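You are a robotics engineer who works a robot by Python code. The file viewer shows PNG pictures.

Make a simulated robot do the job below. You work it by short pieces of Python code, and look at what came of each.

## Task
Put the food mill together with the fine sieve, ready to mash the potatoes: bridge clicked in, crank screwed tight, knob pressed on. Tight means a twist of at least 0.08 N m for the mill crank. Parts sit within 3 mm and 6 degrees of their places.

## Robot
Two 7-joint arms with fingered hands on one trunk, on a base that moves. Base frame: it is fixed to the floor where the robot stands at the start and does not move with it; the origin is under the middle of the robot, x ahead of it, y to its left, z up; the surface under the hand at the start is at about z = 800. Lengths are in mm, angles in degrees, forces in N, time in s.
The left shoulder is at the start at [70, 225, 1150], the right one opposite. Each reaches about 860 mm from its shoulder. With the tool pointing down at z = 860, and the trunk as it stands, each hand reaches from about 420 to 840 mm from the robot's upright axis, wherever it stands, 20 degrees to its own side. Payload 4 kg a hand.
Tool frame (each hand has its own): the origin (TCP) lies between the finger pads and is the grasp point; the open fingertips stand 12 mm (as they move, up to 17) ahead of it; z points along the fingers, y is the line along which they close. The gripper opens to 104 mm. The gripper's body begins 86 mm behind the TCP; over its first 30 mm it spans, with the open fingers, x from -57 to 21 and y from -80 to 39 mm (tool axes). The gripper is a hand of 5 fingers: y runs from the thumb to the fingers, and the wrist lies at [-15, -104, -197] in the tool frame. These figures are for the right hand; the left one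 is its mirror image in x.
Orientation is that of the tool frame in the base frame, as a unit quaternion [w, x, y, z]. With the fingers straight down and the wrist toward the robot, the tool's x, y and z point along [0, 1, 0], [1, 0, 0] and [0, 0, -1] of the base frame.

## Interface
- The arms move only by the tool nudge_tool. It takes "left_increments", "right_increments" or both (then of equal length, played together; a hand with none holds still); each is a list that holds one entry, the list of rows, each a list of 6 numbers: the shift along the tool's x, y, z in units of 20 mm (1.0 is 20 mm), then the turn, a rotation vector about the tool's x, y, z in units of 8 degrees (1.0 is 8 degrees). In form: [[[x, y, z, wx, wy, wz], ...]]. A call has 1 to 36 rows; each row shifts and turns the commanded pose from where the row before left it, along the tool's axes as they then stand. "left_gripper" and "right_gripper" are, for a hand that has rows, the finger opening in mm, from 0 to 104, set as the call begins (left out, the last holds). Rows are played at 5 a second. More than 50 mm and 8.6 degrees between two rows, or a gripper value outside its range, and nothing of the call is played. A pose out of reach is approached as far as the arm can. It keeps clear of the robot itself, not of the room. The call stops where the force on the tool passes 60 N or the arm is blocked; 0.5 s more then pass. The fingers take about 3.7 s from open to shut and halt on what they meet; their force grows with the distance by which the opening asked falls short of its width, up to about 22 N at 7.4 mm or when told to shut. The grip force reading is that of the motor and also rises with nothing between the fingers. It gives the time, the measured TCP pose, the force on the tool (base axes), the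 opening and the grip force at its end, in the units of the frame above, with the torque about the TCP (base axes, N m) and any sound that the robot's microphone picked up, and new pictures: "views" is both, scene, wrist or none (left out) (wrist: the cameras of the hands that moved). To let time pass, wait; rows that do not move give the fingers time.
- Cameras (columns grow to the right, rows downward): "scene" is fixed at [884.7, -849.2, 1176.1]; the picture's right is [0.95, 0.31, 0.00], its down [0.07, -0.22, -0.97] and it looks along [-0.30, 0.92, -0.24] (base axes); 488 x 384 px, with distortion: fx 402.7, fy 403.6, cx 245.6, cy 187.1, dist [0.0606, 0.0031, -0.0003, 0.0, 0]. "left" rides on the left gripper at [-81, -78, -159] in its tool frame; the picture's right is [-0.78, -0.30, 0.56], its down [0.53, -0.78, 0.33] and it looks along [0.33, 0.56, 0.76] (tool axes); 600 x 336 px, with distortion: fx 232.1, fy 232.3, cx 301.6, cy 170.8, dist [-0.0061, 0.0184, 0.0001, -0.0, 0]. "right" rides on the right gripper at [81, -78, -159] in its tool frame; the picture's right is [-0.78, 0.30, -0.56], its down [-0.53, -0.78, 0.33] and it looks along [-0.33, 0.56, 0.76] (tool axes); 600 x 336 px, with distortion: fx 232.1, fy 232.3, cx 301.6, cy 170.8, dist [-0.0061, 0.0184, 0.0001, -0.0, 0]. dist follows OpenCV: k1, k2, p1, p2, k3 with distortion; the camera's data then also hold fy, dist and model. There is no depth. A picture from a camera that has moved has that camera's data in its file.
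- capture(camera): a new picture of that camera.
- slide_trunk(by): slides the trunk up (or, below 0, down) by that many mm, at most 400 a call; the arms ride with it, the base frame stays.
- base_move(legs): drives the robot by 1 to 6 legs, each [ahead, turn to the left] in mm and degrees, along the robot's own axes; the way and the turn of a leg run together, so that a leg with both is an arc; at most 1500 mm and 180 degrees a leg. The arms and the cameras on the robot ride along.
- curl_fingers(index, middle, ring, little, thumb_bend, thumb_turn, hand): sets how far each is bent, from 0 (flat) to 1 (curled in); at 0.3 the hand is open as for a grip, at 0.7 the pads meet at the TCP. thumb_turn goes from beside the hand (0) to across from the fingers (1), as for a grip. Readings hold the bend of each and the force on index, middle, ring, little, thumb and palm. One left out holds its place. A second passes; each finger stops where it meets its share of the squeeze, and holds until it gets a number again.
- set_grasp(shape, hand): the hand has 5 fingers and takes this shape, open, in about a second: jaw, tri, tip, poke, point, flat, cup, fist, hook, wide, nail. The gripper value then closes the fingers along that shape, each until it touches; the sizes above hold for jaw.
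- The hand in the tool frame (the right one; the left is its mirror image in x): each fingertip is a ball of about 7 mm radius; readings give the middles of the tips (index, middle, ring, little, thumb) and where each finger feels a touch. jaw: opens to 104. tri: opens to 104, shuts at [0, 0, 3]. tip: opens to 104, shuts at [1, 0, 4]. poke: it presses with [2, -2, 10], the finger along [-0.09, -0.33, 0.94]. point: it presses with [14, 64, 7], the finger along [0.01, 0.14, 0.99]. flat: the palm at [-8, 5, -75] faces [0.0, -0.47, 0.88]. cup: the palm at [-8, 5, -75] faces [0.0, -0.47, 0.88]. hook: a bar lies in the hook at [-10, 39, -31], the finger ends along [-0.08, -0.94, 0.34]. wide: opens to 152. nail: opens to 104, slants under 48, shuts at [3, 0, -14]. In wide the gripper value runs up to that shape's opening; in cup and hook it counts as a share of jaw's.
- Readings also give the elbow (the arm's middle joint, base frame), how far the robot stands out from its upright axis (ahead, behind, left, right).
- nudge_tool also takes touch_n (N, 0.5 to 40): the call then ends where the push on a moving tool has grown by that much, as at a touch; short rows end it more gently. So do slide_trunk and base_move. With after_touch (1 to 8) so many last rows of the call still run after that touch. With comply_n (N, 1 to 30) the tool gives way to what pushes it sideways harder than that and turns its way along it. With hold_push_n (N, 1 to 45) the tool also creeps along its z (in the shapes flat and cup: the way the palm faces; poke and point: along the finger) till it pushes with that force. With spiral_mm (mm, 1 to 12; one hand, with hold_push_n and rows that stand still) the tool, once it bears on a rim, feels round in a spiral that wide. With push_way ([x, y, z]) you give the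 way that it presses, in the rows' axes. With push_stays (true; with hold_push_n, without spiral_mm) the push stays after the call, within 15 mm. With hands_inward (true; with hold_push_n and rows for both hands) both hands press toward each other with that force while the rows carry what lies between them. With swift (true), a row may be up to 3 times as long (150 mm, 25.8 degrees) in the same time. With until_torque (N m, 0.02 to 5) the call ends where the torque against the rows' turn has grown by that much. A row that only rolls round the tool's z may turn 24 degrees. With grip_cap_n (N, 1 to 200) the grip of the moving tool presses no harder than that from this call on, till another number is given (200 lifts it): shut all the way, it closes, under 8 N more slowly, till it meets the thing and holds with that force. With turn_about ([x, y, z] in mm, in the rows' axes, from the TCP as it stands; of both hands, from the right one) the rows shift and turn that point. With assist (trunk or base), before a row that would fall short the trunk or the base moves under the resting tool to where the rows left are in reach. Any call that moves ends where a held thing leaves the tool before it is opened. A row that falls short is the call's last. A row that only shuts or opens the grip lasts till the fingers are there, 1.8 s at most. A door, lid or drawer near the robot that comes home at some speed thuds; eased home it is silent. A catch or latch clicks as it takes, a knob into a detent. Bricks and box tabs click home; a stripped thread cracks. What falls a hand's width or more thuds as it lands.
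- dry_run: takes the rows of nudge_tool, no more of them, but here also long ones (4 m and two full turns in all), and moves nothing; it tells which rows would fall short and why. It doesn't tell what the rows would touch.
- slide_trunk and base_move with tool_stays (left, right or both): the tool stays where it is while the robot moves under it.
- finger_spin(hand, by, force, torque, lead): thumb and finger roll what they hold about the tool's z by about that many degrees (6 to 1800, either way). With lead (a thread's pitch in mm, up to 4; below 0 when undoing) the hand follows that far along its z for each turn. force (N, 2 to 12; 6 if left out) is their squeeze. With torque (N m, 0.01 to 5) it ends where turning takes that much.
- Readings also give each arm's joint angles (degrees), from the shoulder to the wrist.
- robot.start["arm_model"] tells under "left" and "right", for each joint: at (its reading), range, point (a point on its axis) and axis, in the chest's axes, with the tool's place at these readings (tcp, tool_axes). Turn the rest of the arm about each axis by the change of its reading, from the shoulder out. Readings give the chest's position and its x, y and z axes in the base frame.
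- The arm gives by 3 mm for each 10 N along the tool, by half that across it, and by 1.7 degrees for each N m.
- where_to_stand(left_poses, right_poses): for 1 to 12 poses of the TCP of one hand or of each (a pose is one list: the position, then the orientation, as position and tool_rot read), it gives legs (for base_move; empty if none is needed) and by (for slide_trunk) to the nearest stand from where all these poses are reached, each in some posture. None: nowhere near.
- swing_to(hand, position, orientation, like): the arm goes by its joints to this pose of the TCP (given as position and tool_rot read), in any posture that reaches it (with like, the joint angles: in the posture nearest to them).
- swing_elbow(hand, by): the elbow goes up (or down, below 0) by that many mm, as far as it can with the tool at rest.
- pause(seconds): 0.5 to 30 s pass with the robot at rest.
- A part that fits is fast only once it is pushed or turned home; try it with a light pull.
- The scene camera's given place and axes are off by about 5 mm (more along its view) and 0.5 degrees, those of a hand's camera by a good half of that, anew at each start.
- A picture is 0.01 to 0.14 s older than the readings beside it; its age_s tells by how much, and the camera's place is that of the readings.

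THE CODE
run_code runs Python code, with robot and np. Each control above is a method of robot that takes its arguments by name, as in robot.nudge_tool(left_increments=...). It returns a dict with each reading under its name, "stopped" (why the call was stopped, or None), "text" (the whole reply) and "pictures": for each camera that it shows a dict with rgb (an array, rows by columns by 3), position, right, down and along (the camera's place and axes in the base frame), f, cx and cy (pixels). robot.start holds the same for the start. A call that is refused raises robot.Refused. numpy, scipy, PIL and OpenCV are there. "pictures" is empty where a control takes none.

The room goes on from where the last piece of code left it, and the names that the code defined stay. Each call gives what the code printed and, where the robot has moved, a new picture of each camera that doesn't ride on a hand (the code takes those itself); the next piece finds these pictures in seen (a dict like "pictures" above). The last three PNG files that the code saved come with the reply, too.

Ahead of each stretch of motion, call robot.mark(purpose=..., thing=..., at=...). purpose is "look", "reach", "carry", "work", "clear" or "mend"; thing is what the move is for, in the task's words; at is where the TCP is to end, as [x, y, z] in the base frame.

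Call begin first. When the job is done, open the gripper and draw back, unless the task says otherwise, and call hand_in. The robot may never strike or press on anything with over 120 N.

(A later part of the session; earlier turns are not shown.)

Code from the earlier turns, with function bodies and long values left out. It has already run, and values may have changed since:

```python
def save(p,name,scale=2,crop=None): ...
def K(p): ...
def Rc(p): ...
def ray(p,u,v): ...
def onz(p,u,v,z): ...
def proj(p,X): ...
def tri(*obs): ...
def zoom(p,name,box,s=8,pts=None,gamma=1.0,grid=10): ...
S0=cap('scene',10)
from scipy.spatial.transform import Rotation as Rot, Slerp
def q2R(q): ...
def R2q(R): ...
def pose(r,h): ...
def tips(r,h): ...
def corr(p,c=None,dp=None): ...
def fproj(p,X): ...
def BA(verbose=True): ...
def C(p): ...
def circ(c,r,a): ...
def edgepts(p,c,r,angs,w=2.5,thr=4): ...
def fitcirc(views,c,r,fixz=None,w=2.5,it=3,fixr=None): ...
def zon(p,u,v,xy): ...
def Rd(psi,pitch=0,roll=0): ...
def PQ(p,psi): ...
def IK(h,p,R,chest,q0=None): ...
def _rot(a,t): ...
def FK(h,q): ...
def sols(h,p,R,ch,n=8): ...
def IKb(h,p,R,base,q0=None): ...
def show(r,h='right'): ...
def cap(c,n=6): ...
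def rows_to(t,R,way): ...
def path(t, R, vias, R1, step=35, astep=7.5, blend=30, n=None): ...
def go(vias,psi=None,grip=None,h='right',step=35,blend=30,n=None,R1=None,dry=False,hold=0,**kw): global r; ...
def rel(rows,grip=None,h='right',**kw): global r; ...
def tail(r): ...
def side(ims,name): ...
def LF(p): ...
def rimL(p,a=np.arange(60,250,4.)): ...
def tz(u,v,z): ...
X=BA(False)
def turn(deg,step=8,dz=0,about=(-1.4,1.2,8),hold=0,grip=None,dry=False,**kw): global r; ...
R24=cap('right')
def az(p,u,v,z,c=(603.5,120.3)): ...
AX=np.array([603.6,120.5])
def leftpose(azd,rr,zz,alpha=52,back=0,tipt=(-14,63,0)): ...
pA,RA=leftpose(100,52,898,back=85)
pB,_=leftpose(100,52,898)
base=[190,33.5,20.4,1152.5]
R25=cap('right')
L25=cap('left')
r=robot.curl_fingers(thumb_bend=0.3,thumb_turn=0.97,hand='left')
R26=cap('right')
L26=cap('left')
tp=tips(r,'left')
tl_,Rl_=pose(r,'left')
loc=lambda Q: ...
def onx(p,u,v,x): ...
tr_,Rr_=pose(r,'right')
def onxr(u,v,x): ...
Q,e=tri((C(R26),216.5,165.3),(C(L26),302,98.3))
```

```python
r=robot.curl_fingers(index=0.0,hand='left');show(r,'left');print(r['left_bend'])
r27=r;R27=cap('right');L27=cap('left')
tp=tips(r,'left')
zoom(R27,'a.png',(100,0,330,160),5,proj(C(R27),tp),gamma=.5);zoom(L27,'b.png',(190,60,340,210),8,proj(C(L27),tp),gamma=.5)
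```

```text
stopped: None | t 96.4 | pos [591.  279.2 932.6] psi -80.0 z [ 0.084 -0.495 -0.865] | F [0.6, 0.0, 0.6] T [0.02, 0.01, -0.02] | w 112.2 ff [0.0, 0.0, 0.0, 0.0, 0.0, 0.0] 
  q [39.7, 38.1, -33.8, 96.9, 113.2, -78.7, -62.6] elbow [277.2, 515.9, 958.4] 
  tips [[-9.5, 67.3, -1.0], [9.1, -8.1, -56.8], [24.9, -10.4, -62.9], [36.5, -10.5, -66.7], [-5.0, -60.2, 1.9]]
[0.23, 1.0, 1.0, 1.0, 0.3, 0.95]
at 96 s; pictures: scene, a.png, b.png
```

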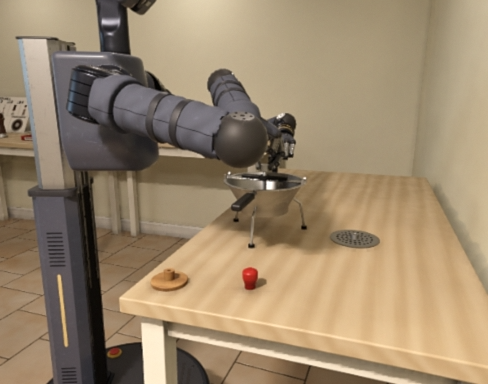

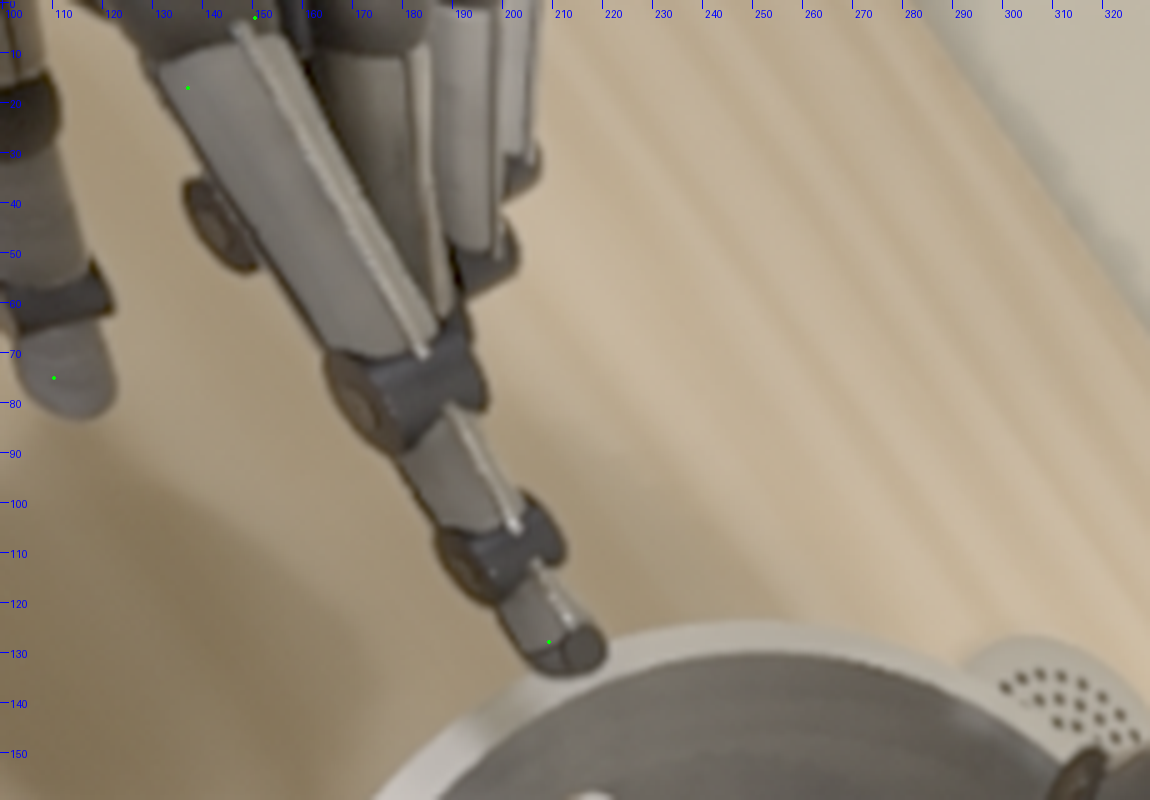

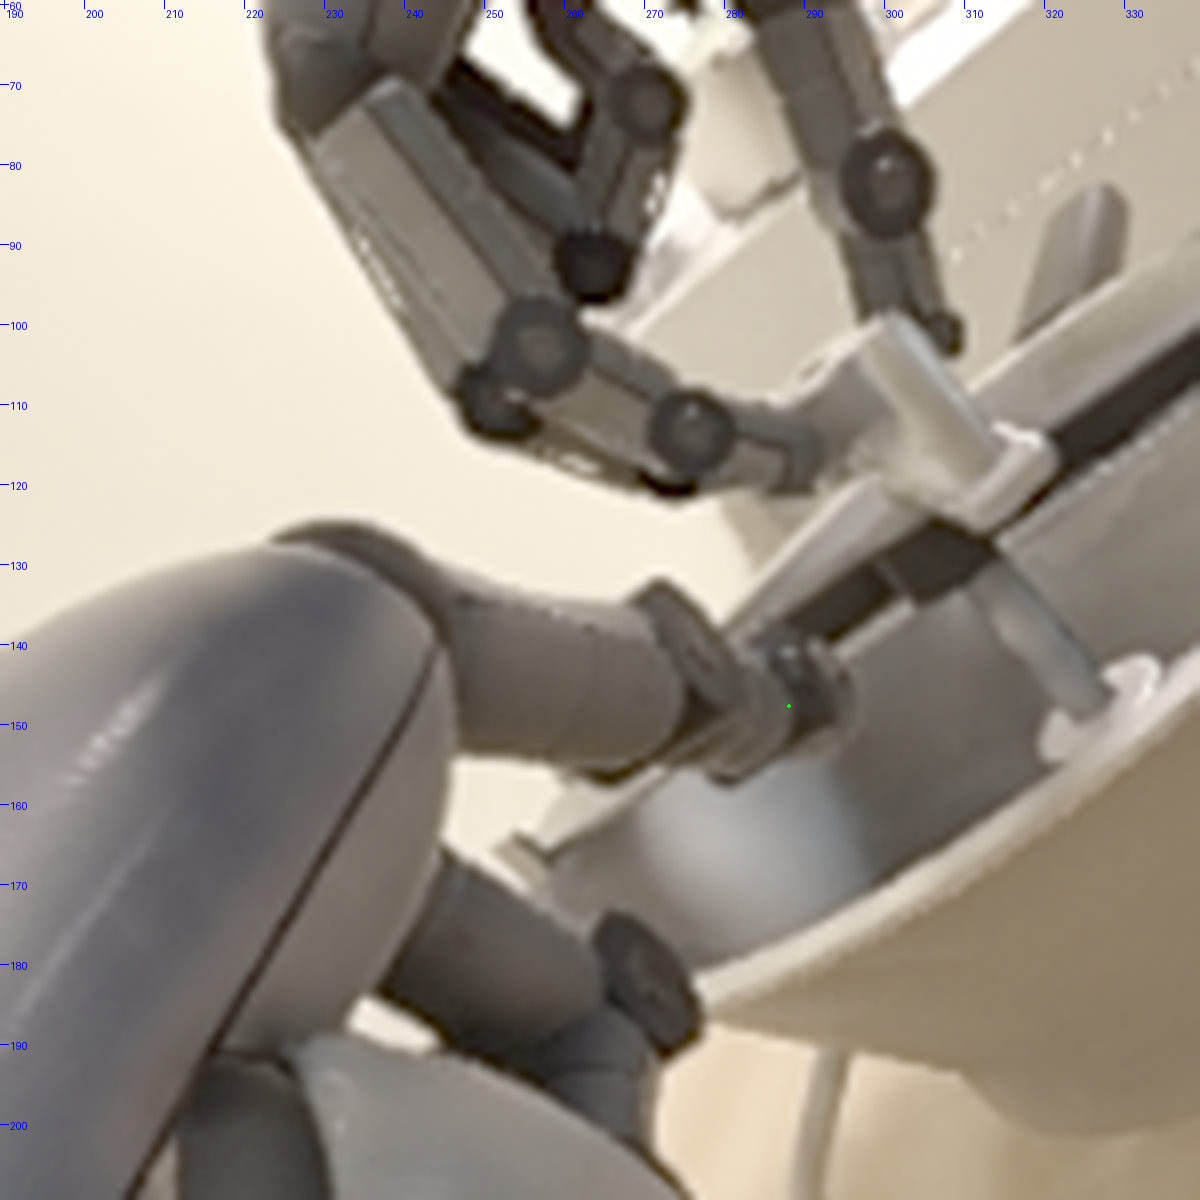

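```python
def leftpose(azd,rr,zz,alpha=52,back=0,tipt=(-9,108,-39),th=62):
    a=np.radians(azd);al=np.radians(alpha);e=np.array([np.cos(a),np.sin(a),0])
    tip=np.array([*AX,zz])+e*rr+back*(e*np.cos(al)+np.array([0,0,np.sin(al)]))
    R=Rd(azd-180,pitch=alpha+th-90);return tip-R@np.array(tipt),R
pA,RA=leftpose(98,52,898,back=85);pB,_=leftpose(98,52,898)
tl_,Rl_=pose(r,'left');tr_,Rr_=pose(r,'right');rc=tr_+Rr_@[81,-78,-159]
mcp=np.array([-11,31,-80.])
wm=path(tl_+Rl_@mcp,Rl_,[pA+RA@mcp],RA);w=[(p-R@mcp,R) for p,R in wm];q=r['left_joint angles']
for p,R in w+[(pB,RA)]:
    q,e,pts=IKb('left',p,R,base,q);lc=p+R@[-81,-78,-159]
    print(q.round(),round(e,1),'elbow',pts[3].round(),'tip',(p+R@[-9,108,-39]).round(),(p+R@[-9,67,-1]).round(),'cam',lc.round(),round(np.linalg.norm(lc-rc)),'wrist',pts[5].round())
d=robot.dry_run(left_increments=[rows_to(tl_,Rl_,w+[(pB,RA)])])['text'];print(d)
if d.startswith('every row'):
    robot.mark(purpose='reach',thing='mill blade, to hold it still',at=[float(x) for x in pB])
    r=robot.nudge_tool(left_increments=[rows_to(tl_,Rl_,w)]);show(r,'left');print(r['left_bend'])
    r28=r;R28=cap('right');L28=cap('left');save(R28,'a.png',2.5);save(L28,'b.png',2.5)
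```

```text
[ 42.  39. -35.  97. 111. -80. -61.] 0.0 elbow [284. 519. 965.] tip [ 595.  204. 1016.] [592. 223. 964.] cam [ 487.  409. 1040.] 269 wrist [ 574.  465. 1062.]
[ 44.  39. -37.  99. 108. -81. -58.] 0.0 elbow [290. 524. 975.] tip [ 595.  203. 1011.] [591. 227. 960.] cam [ 487.  405. 1053.] 262 wrist [ 576.  460. 1078.]
[ 47.  40. -39. 100. 105. -83. -55.] 0.0 elbow [297. 528. 987.] tip [ 595.  203. 1004.] [590. 231. 956.] cam [ 489.  400. 1067.] 252 wrist [ 577.  452. 1097.]
[ 51.  40. -41. 101. 102. -86. -52.] 0.0 elbow [306. 531. 999.] tip [594. 204. 996.] [589. 237. 952.] cam [ 490.  393. 1083.] 241 wrist [ 580.  441. 1116.]
[ 55.  39. -44. 102.  98. -89. -49.] 0.0 elbow [ 317.  533. 1012.] tip [593. 206. 989.] [587. 244. 949.] cam [ 492.  384. 1098.] 229 wrist [ 582.  427. 1135.]
[ 61.  41. -51. 102.  97. -90. -46.] 0.0 elbow [ 326.  541. 1039.] tip [592. 209. 982.] [586. 252. 946.] cam [ 494.  374. 1113.] 216 wrist [ 585.  412. 1153.]
[ 69.  41. -59. 103.  97. -90. -43.] 0.0 elbow [ 335.  547. 1069.] tip [591. 213. 976.] [585. 259. 945.] cam [ 496.  362. 1126.] 204 wrist [ 588.  396. 1169.]
[ 76.  41. -67. 103.  97. -90. -41.] 0.0 elbow [ 344.  549. 1098.] tip [591. 217. 971.] [583. 266. 945.] cam [ 498.  351. 1137.] 192 wrist [ 591.  380. 1181.]
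[ 82.  41. -73. 103.  98. -90. -40.] 0.0 elbow [ 351.  548. 1123.] tip [590. 221. 967.] [582. 272. 946.] cam [ 500.  341. 1145.] 182 wrist [ 593.  366. 1190.]
[ 87.  40. -78. 103.  98. -90. -39.] 0.0 elbow [ 356.  546. 1141.] tip [589. 224. 965.] [582. 276. 947.] cam [ 501.  334. 1150.] 175 wrist [ 595.  356. 1196.]
[ 81.  34. -82. 104.  90. -83. -33.] 0.0 elbow [ 383.  523. 1109.] tip [596. 172. 898.] [589. 224. 880.] cam [ 508.  282. 1083.] 135 wrist [ 602.  304. 1129.]
every row is in reach
left fingertips at the last pose, as now bent (base frame): [[589.0, 225.0, 880.0], [600.0, 271.0, 961.0], [616.0, 274.0, 968.0], [628.0, 274.0, 972.0], [577.0, 341.0, 929.0]]
stopped: None | t 98.9 | pos [582.6 339.4 973.5] psi -81.9 z [-0.058  0.404 -0.913] | F [-0.6, -0.1, 0.1] T [0.0, -0.01, -0.03] | w 142.1 ff [0.0, 0.0, 0.0, 0.0, 0.0, 0.1] 
  q [72.8, 35.8, -59.1, 103.2, 88.9, -102.8, -38.1] elbow [367.7, 531.1, 1078.8] 
  tips [[-11.1, 94.2, -22.3], [9.1, -8.1, -56.8], [24.9, -10.4, -62.9], [36.5, -10.5, -66.7], [-5.0, -60.2, 1.9]]
[0.01, 1.0, 1.0, 1.0, 0.3, 0.95]
at 99 s; pictures: scene, a.png, b.png
```

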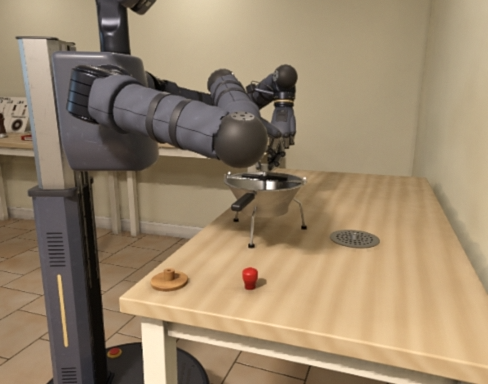

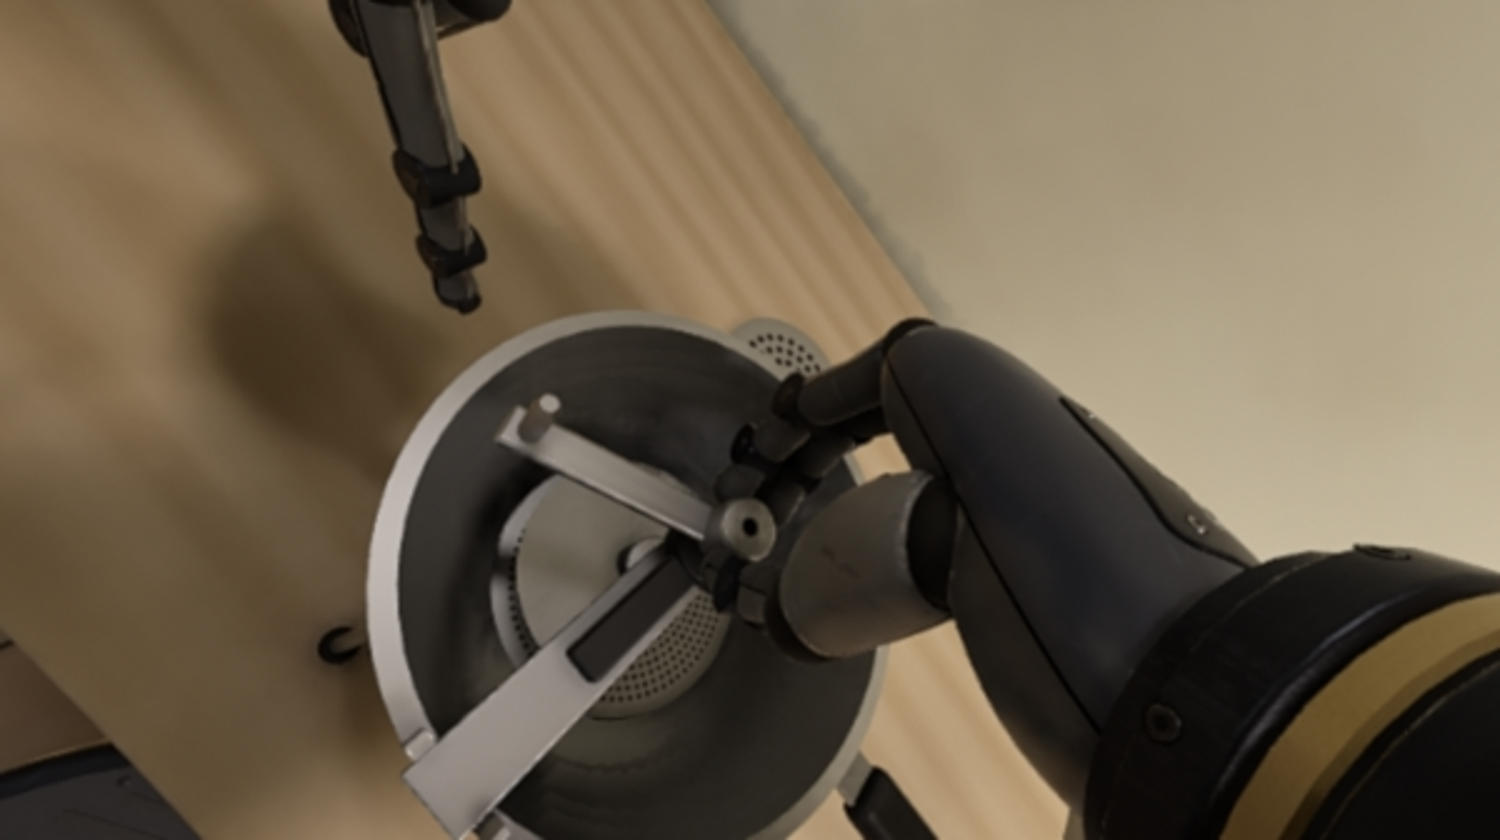

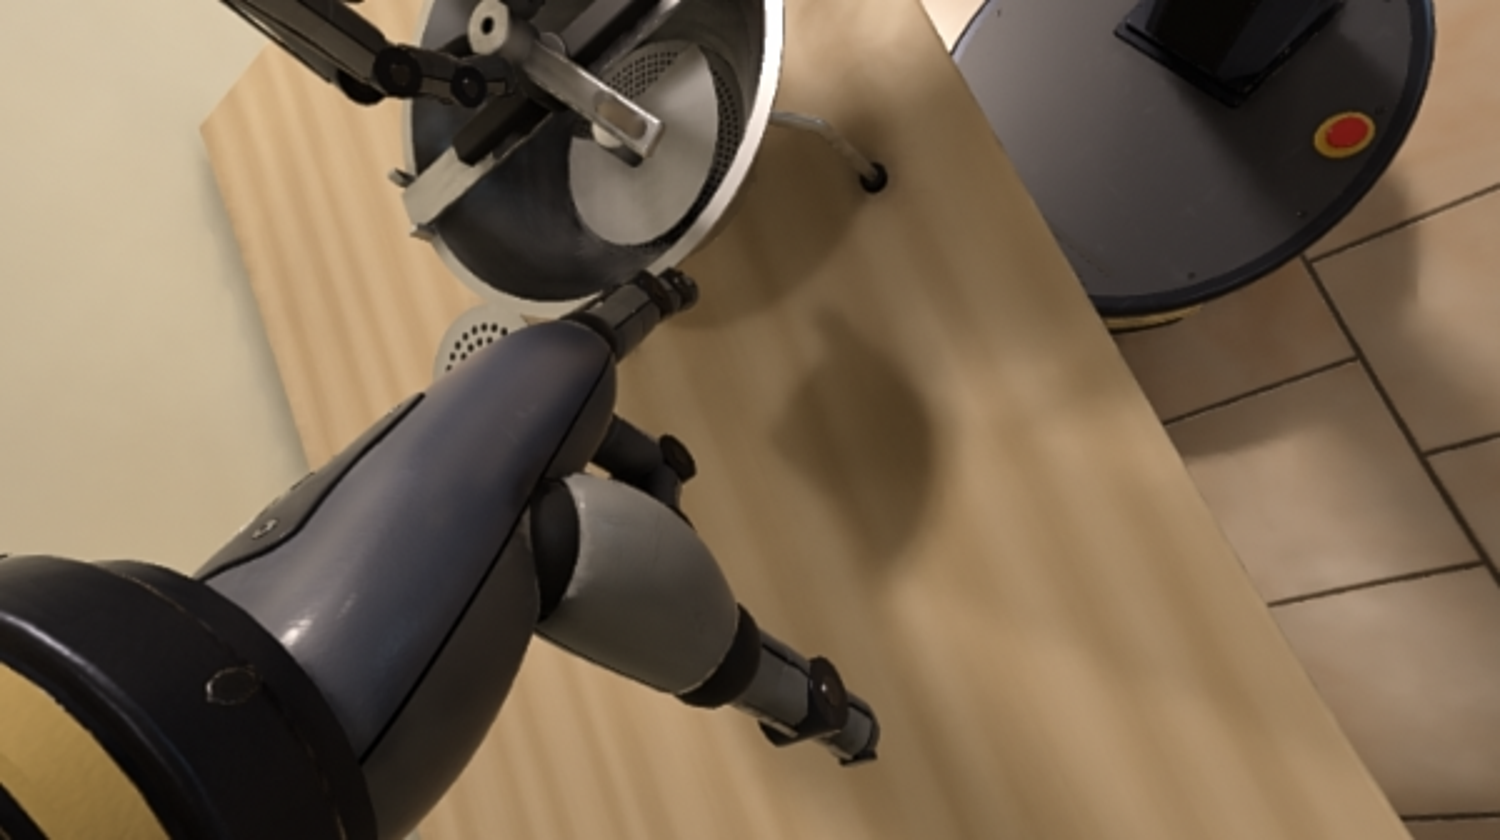

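```python
tl_,Rl_=pose(r,'left')
zoom(R28,'a.png',(115,0,225,140),8,proj(C(R28),tips(r,'left')),gamma=.5);zoom(L28,'b.png',(205,85,300,215),9,proj(C(L28),tips(r,'left')),gamma=.5)
print('high end',az(C(L28),278.5,17.5,904))
print('rim',fitcirc([(L28,np.arange(20,165,4.))],[603,120,938.3],98.2,fixr=98.2,w=4))
print('PIP',onx(R28,163.3,71.5,-20),'DIP',onx(R28,171.5,102.5,-20),'MCP',onx(R28,141,6,-21))
```

```text
high end (179.6, 55.5)
rim (array([604.11, 120.56, 936.82,  98.2 ]), 0.14, 35)
PIP [-20.   64.3 -53.8] DIP [-20.   82.6 -38.1] MCP [-21.   35.5 -75.5]
at 99 s; pictures: a.png, b.png
```

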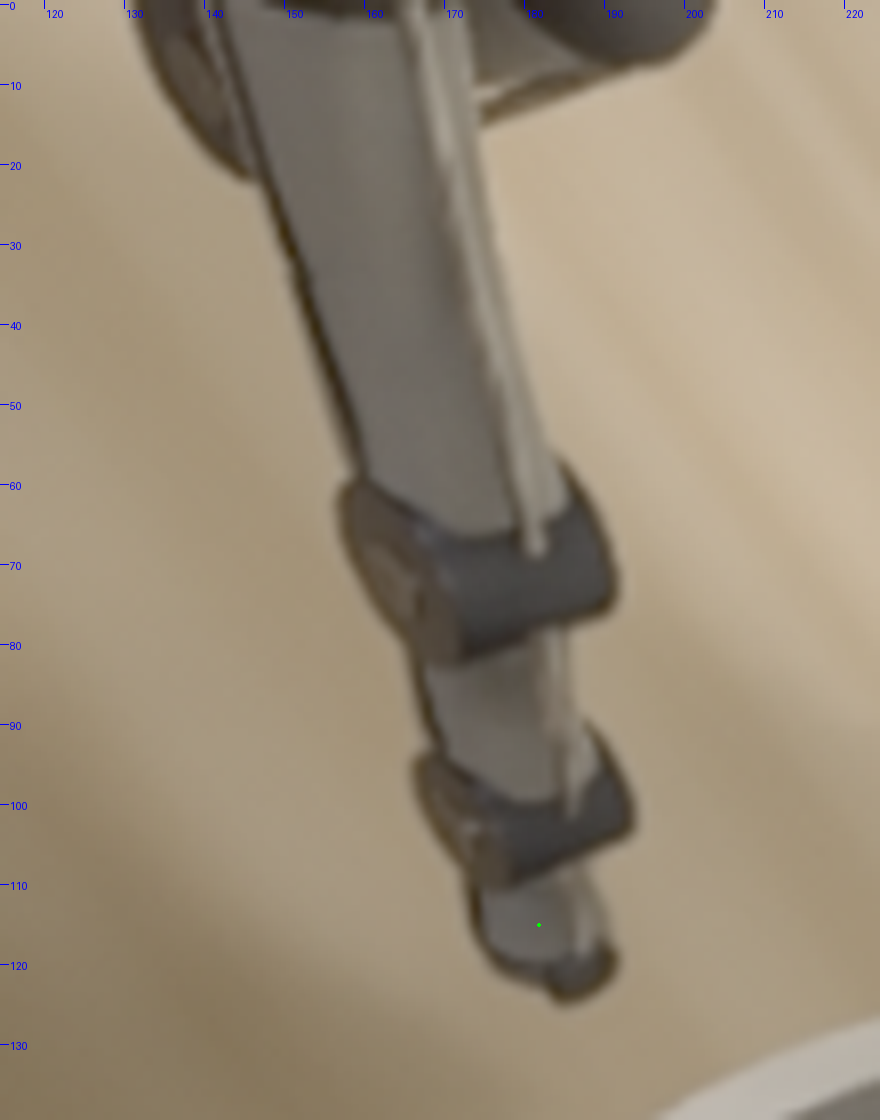

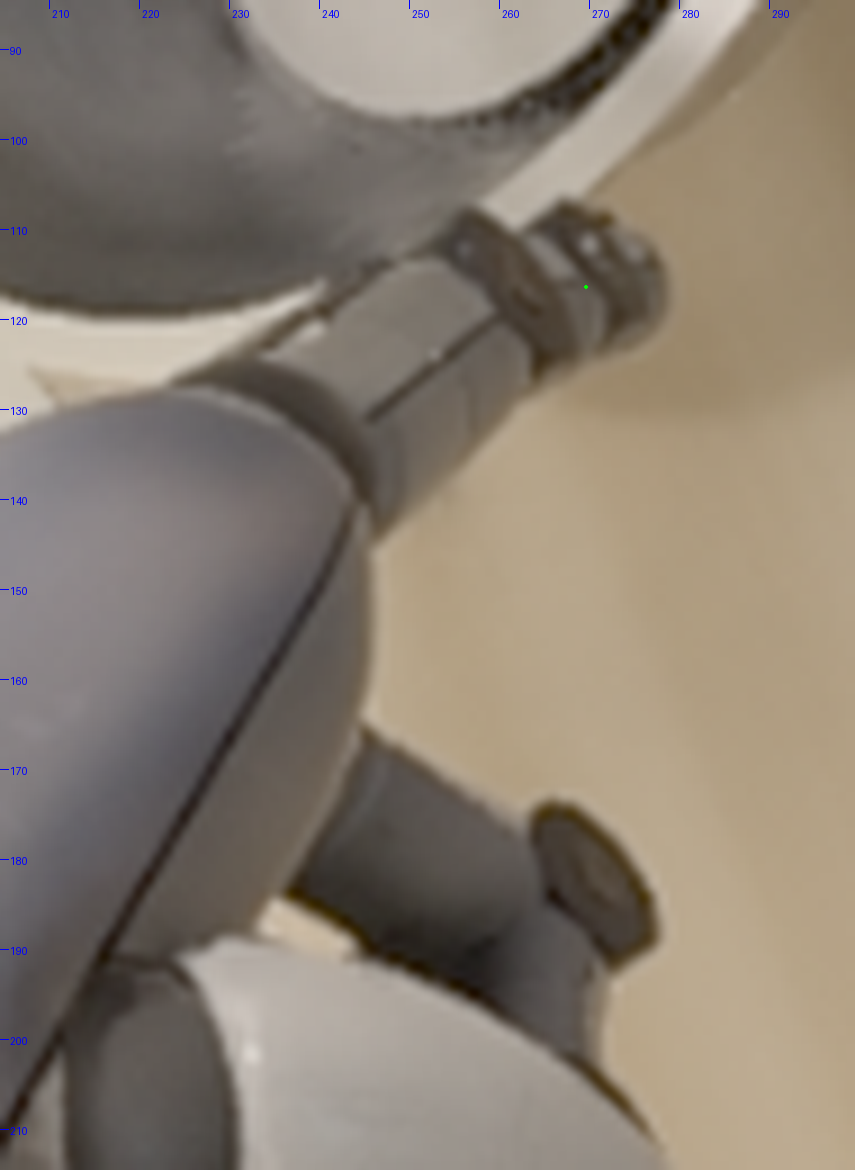

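```python
from scipy.optimize import minimize
for nm,a,b in (('PIP',(163.8,71),(262.3,116.5)),('DIP',(171.3,102),(272,114)),('midPIP',(137.5,7),(270.5,182.7))):
    Q,e=tri((C(R28),*a),(C(L28),*b));print(nm,loc(Q),np.round(e,1))
TIP=np.array([-11.1,94.5,-22.6])
caps={'idx3':([-11,82,-37],TIP,7.5),'idx2':([-11,64,-53],[-11,82,-37],8.5),'idx1':([-11,30,-80],[-11,64,-53],9.5),
'mid1':([10,33,-77],[10,22,-31],9.5),'mid2':([10,22,-31],[10,0,-42.5],8.5),'ring1':([29,30,-80],[27,15,-35],9.5),'lit1':([47,25,-86],[42,12,-48],9),'palm':([-11,30,-80],[47,25,-86],13)}
def segd(P_,a,b):
    a=np.array(a,float);b=np.array(b,float);t=np.clip((P_-a)@(b-a)/((b-a)@(b-a)),0,1);return np.linalg.norm(P_-a-t[:,None]*(b-a),axis=1)
def clear(p,R):
    o={}
    for k,(a,b,rad) in caps.items():
        Q=p+(np.array(a)+np.linspace(0,1,25)[:,None]*(np.array(b)-np.array(a)))@R.T
        RZ=np.stack([np.linalg.norm(Q[:,:2]-AX,axis=1),Q[:,2]],1)
        o[k+'/bowl']=min(segd(RZ,(61.5,878),(98.2,938.5)).min(),segd(RZ,(98.2,938.5),(106,938.5)).min())-rad
        o[k+'/crank']=min(segd(RZ,(0,959.5),(83.5,959.5)).min(),segd(RZ,(83.5,959.5),(83.5,969)).min(),segd(RZ,(79,965),(79,990)).min())-rad
    return o
def lp(azd,rr,zz,v):
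    a=np.radians(azd);tip=np.array([AX[0]+rr*np.cos(a),AX[1]+rr*np.sin(a),zz])
    R=Rd(azd-180+v[1],pitch=v[0])@Rot.from_rotvec(np.radians(v[2])*np.array([0,.745,.667])).as_matrix();return tip-R@TIP,R
for rr,zz in ((52,899),(50,899),(52,904),(52,909)):
  for lim in (0.01,15,35):
    f=lambda v:-min(clear(*lp(98,rr,zz,v)).values())
    s=min((minimize(f,[8,a*lim*.5,b*lim*.5],method='Nelder-Mead',bounds=[(-20,30),(-lim,lim),(-lim,lim)]) for a in (-1,1) for b in (-1,1)),key=lambda s:s.fun)
    print(rr,zz,lim,s.x.round(1),{k:round(float(x),1) for k,x in clear(*lp(98,rr,zz,s.x)).items() if x<8})
```

```text
PIP [-18.9  63.8 -50.7] [0.9 0.9]
DIP [-18.2  82.2 -32.3] [1. 1.]
midPIP [  2.1  21.2 -31.7] [0.4 0.4]
52 899 0.01 [ 6.9  0.  -0. ] {'idx2/bowl': 5.3, 'idx1/bowl': 0.4, 'idx1/crank': 5.8, 'mid1/bowl': 0.4}
52 899 15 [  8.4  15.  -15. ] {'idx2/bowl': 6.7, 'idx1/bowl': 2.4, 'idx1/crank': 3.6, 'mid1/bowl': 2.4}
52 899 35 [  9.4   8.3 -33.9] {'idx2/bowl': 6.8, 'idx1/bowl': 3.0, 'idx1/crank': 3.0, 'mid1/bowl': 3.0}
50 899 0.01 [ 4.6  0.  -0. ] {'idx2/bowl': 5.3, 'idx1/bowl': -0.6, 'idx1/crank': 7.0, 'mid1/bowl': -0.6}
50 899 15 [  6.  15. -15.] {'idx2/bowl': 6.7, 'idx1/bowl': 1.4, 'idx1/crank': 4.9, 'mid1/bowl': 1.4}
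50 899 35 [  7.1  10.7 -35. ] {'idx2/bowl': 6.8, 'idx1/bowl': 2.1, 'idx1/crank': 4.1, 'mid1/bowl': 2.1}
52 904 0.01 [ 5.5  0.  -0. ] {'idx2/bowl': 6.8, 'idx1/bowl': 2.5, 'idx1/crank': 3.8, 'mid1/bowl': 2.5}
52 904 15 [ 5.6 14.3  8.7] {'idx2/bowl': 7.4, 'idx1/bowl': 3.2, 'idx1/crank': 3.2, 'mid1/bowl': 3.2}
52 904 35 [ 3.5 33.2  9.2] {'idx1/bowl': 3.2, 'idx1/crank': 3.2, 'mid1/bowl': 3.3}
52 909 0.01 [2.4 0.  0. ] {'idx2/bowl': 7.1, 'idx1/bowl': 3.3, 'idx1/crank': 3.3, 'mid1/bowl': 4.8}
52 909 15 [ 2.2 -8.5 -6.5] {'idx2/bowl': 7.2, 'idx1/bowl': 3.3, 'idx1/crank': 3.3, 'mid1/bowl': 4.0}
52 909 35 [ 1.5 20.  26. ] {'idx2/bowl': 7.5, 'idx1/bowl': 3.3, 'idx1/crank': 3.3, 'mid1/bowl': 4.7}
at 99 s; pictures: none, as the robot has not moved
```

```python
pB,RB=lp(96,52,898,[9,10,-30]);fd=RB@np.array([0,.745,.667]);pA=pB-fd*65
print('cam',pB+RB@[-81,-78,-159],'wrist',pB+RB@[15,-104,-197],'thumb',pB+RB@[-5,-60,2],'right cam',rc,fd)
tl_,Rl_=pose(r,'left')
wt=path(tl_+Rl_@TIP,Rl_,[pA+RB@TIP-fd*15,pA+RB@TIP],RB,n=7);w=[(p-R@TIP,R) for p,R in wt]
w2=path(pA,RB,[pB+fd*6],RB,n=16)
print([round(min(clear(p,R).values()),1) for p,R in w+w2])
print([round(float(np.linalg.norm(p+R@[-81,-78,-159]-rc))) for p,R in w+w2])
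print(robot.dry_run(left_increments=[rows_to(tl_,Rl_,w+w2)])['text'])
print(IKb('left',pB,RB,base,r['left_joint angles'])[0].round())
```

```text
cam [ 500.2875602   269.55184636 1082.91318523] wrist [ 569.46599157  349.82023056 1093.27325922] thumb [504.60527986 297.48206521 906.21496744] right cam [ 500.14013415  159.09867148 1139.69465087] [ 0.17406114 -0.60702333 -0.7753318 ]
[np.float64(15.6), np.float64(13.7), np.float64(12.7), np.float64(12.0), np.float64(7.9), np.float64(5.6), np.float64(3.8), np.float64(3.1), np.float64(3.1), np.float64(3.5), np.float64(3.8), np.float64(3.7), np.float64(3.8), np.float64(3.8), np.float64(3.7), np.float64(2.8), np.float64(2.9), np.float64(2.6), np.float64(2.4), np.float64(2.2), np.float64(2.0), np.float64(0.1), np.float64(-2.0)]
[173, 170, 165, 160, 155, 152, 150, 149, 147, 145, 143, 140, 138, 135, 133, 131, 129, 127, 126, 125, 124, 124, 123]
every row is in reach
left fingertips at the last pose, as now bent (base frame): [[598.0, 167.0, 894.0], [568.0, 262.0, 940.0], [580.0, 274.0, 941.0], [590.0, 281.0, 941.0], [505.0, 293.0, 901.0]]
[ 56.  38. -57. 109.  88. -85.  -4.]
at 99 s; pictures: scene
```

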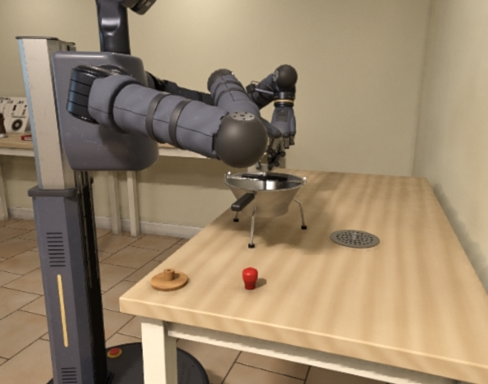

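```python
robot.mark(purpose='reach',thing='mill blade, to hold it still',at=[float(x) for x in pB])
r=robot.nudge_tool(left_increments=[rows_to(tl_,Rl_,w)]);show(r,'left')
tl_,Rl_=pose(r,'left');print(tl_-pA)
r=robot.nudge_tool(left_increments=[rows_to((tl_+pA)/2,Rl_,w2)],touch_n=2);show(r,'left');tail(r)
tp=tips(r,'left');print(tp[0],np.linalg.norm(tp[0][:2]-AX),r.get('left_touch'))
r29=r;R29=cap('right');L29=cap('left');save(R29,'a.png',2.5);save(L29,'b.png',2.5)
```

```text
stopped: None | t 100.7 | pos [532.5 291.5 943.5] psi -54.3 z [-0.38  -0.022 -0.925] | F [-0.2, 1.1, -0.5] T [0.01, 0.04, -0.01] | w 143.8 ff [0.1, 0.1, 0.0, 0.0, 0.1, 0.0] 
  q [62.5, 44.2, -56.1, 110.3, 97.4, -88.3, -5.4] elbow [313.5, 551.4, 1048.4] 
  tips [[-12.5, 96.0, -23.7], [9.1, -8.1, -56.8], [24.9, -10.4, -62.9], [36.5, -10.5, -66.7], [-5.0, -60.2, 1.9]]
[ 0.39710698 -1.09471654 -0.61024081]
stopped: None | t 104.5 | pos [543.7 249.1 889.5] psi -53.8 z [-0.378 -0.025 -0.926] | F [-0.1, 0.9, 0.3] T [-0.02, -0.02, 0.01] | w 143.8 ff [0.0, 0.4, 0.0, 0.1, 0.0, 0.0] 
  q [58.0, 38.4, -60.8, 109.1, 89.0, -82.7, -3.1] elbow [329.6, 531.2, 1018.5] 
  tips [[-12.5, 96.0, -23.7], [9.0, -6.4, -57.9], [24.9, -10.4, -62.9], [36.5, -10.5, -66.7], [-5.0, -60.2, 1.9]]
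[] None
[598.93059255 166.30178998 894.78942942] 46.03919342131827 [None, [7.4, 37.9, -66.3], None, None, None]
at 104 s; pictures: scene, a.png, b.png
```

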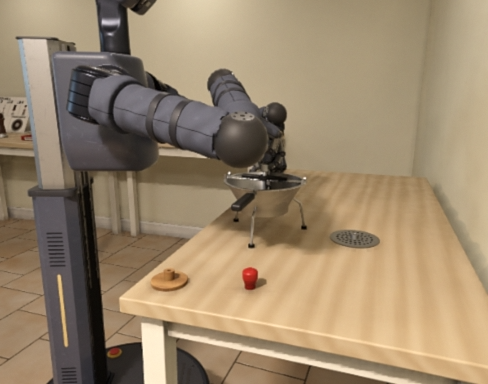

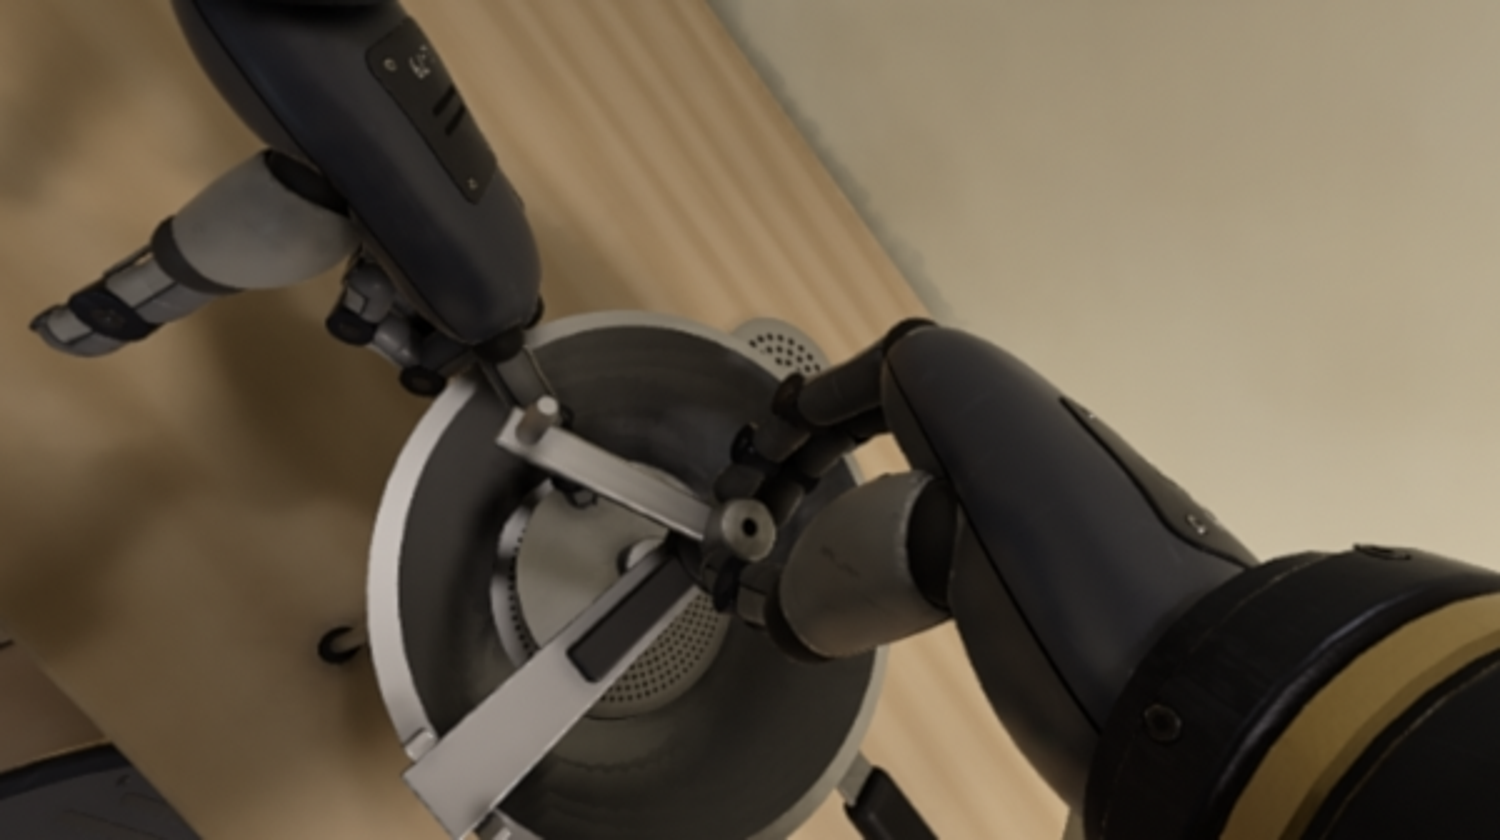

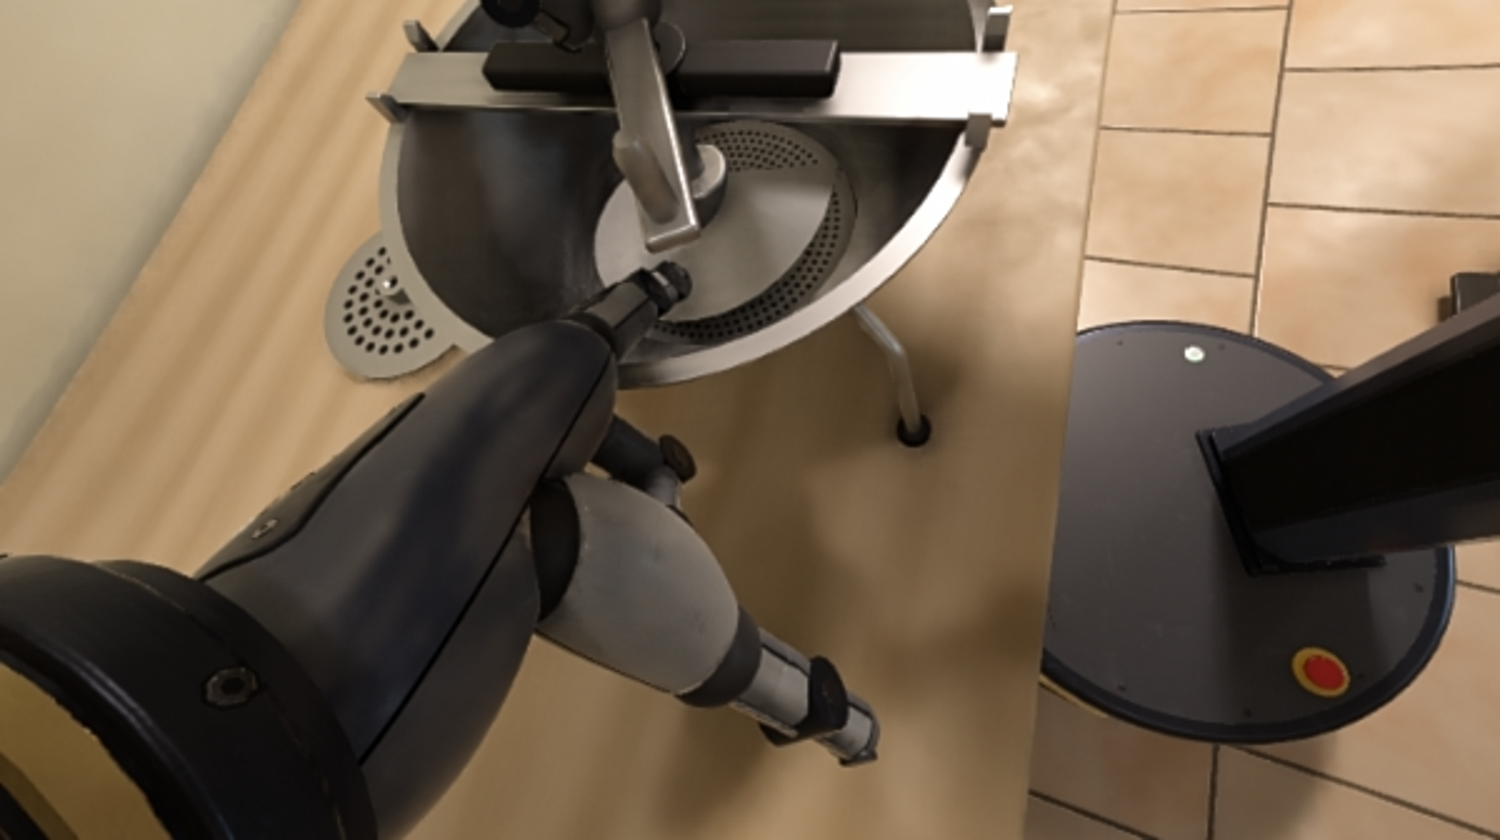

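```python
zoom(L29,'a.png',(225,40,350,160),9,gamma=.7)
rf=fitcirc([(L29,np.r_[15:70:3,112:168:3.])],[603,120,938.3],98.2,fixr=98.2,w=4);print(rf)
def oncyl(p,u,v,c,rad):
    o,d=ray(C(p),u,v);a=d[:2]@d[:2];b=2*(o[:2]-c)@d[:2];cc=(o[:2]-c)@(o[:2]-c)-rad**2;D=b*b-4*a*cc
    if D<0: return None
    Q=o+d*(-b-np.sqrt(D))/2/a;return round(float(np.degrees(np.arctan2(*(Q[:2]-c)[::-1]))),1),round(float(Q[2]),1)
for u in [(333.5,68),(329,88),(318,104),(303,118),(285,126),(268,128)]: print(u,oncyl(L29,*u,rf[0][:2],55.5))
# earlier side view on the stand (far edge)
for u in [(196.5,270),(191,262.5),(183,258.7),(176,257.3),(160,256.5),(150,258),(142,261)]:
    o,d=ray(C(S0),*u);c=X['hubtop'][:2];a=d[:2]@d[:2];b=2*(o[:2]-c)@d[:2];cc=(o[:2]-c)@(o[:2]-c)-55.5**2;D=b*b-4*a*cc
    if D>0: Q=o+d*(-b+np.sqrt(D))/2/a;print(round(np.degrees(np.arctan2(*(Q[:2]-c)[::-1]))%360-61),round(Q[2]+52,1))
```

```text
(array([601.88, 119.82, 937.91,  98.2 ]), 0.06, 38)
(333.5, 68) (-176.0, 901.7)
(329, 88) (167.4, 894.2)
(318, 104) (148.8, 892.2)
(303, 118) (130.0, 887.8)
(285, 126) (110.5, 885.1)
(268, 128) (91.6, 882.6)
-21 867.2
4 874.0
26 877.2
42 878.7
76 883.3
99 886.4
124 889.7
at 104 s; pictures: a.png
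```

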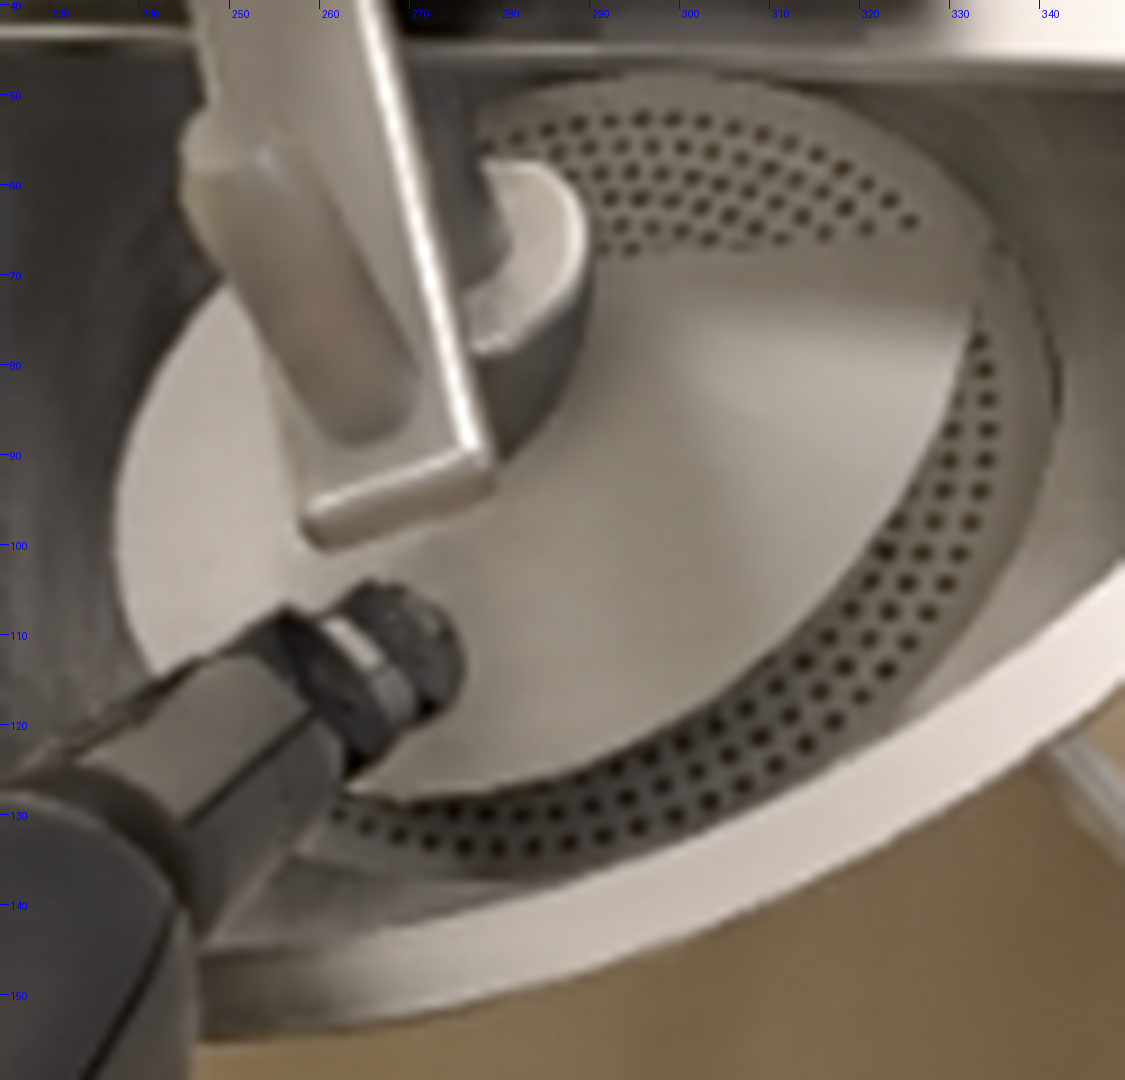

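```python
robot.mark(purpose='work',thing='crank',at=[603.6,121,978])
t,R=pose(r,'right');axp=t+R@[-1.2,1.2,0];print(axp)
def regrip_rows(t,R,xy,z,psi0=25,psi1=205,lift=6.5):
    up=np.array([*xy,z+lift]);w=[(t,R),(np.array([*xy,z+lift*.8]),Rd(psi0+2)),(up,Rd(psi0+10))]
    w+=[(up,Rd(a)) for a in np.linspace(psi0+10,psi1-8,9)[1:]]
    w+=[(np.array([*xy,z+lift*.6]),Rd(psi1-1)),(np.array([*xy,z]),Rd(psi1))]
    rows=np.array(rows_to(t,R,w));rows[abs(rows)<1e-9]=0;return rows.tolist()
rows=regrip_rows(t,R,axp[:2],t[2]-.3)
lrows=[[0,-.745*1.25/20,-.667*1.25/20,0,0,0] if i in (1,2) else [0.]*6 for i in range(len(rows))]
d=robot.dry_run(right_increments=[rows],left_increments=[lrows])['text'];print(d)
if d.startswith('every row'):
    r=robot.nudge_tool(right_increments=[rows],left_increments=[lrows],right_gripper=29);show(r);show(r,'left');tail(r)
    r30=r;R30=cap('right');L30=cap('left');save(R30,'a.png',2.5);save(L30,'b.png',2.5);zoom(R30,'c.png',(260,170,340,250),10,gamma=.8)
```

```text
[605.09464937 121.51995946 978.77457641]
every row is in reach
left fingertips at the last pose, as now bent (base frame): [[599.0, 169.0, 897.0], [568.0, 264.0, 943.0], [580.0, 276.0, 944.0], [590.0, 284.0, 944.0], [504.0, 295.0, 903.0]]
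right fingertips at the last pose, as now bent (base frame): [[596.0, 109.0, 974.0], [588.0, 124.0, 974.0], [598.0, 146.0, 1043.0], [594.0, 158.0, 1048.0], [618.0, 128.0, 974.0]]
stopped: None | t 108.4 | pos [604.3 122.5 976.5] psi -155.0 z [ 0.001  0.002 -1.   ] | F [-0.2, -0.8, 0.1] T [-0.02, 0.0, -0.01] | w 29.6 ff [0.0, 0.1, 0.1, 0.0, 0.0, 0.1] 
  q [92.0, 19.8, -88.5, 87.7, 126.0, -107.5, -110.7] elbow [664.4, -129.1, 1160.6] 
  tips [[7.9, 21.6, 3.7], [-9.4, 20.6, 3.6], [-24.6, -6.9, -54.7], [-36.3, -8.2, -61.9], [0.1, -22.4, 2.9]]
stopped: None | t 108.4 | pos [542.7 251.2 891.4] psi -53.7 z [-0.378 -0.023 -0.925] | F [-0.8, 0.3, 1.3] T [0.04, 0.01, 0.0] | w 143.8 ff [0.0, 0.0, 0.0, 0.1, 0.1, 0.0] 
  q [58.3, 38.6, -60.5, 109.3, 89.4, -83.1, -3.1] elbow [330.4, 530.6, 1016.6] 
  tips [[-12.5, 96.0, -23.7], [9.0, -6.4, -57.9], [24.9, -10.4, -62.9], [36.5, -10.5, -66.7], [-5.0, -60.2, 1.9]]
["right joints allow a turn about the tool's z of: [300.0, -70.0]"] None
at 108 s; pictures: scene, a.png, b.png, c.png
```

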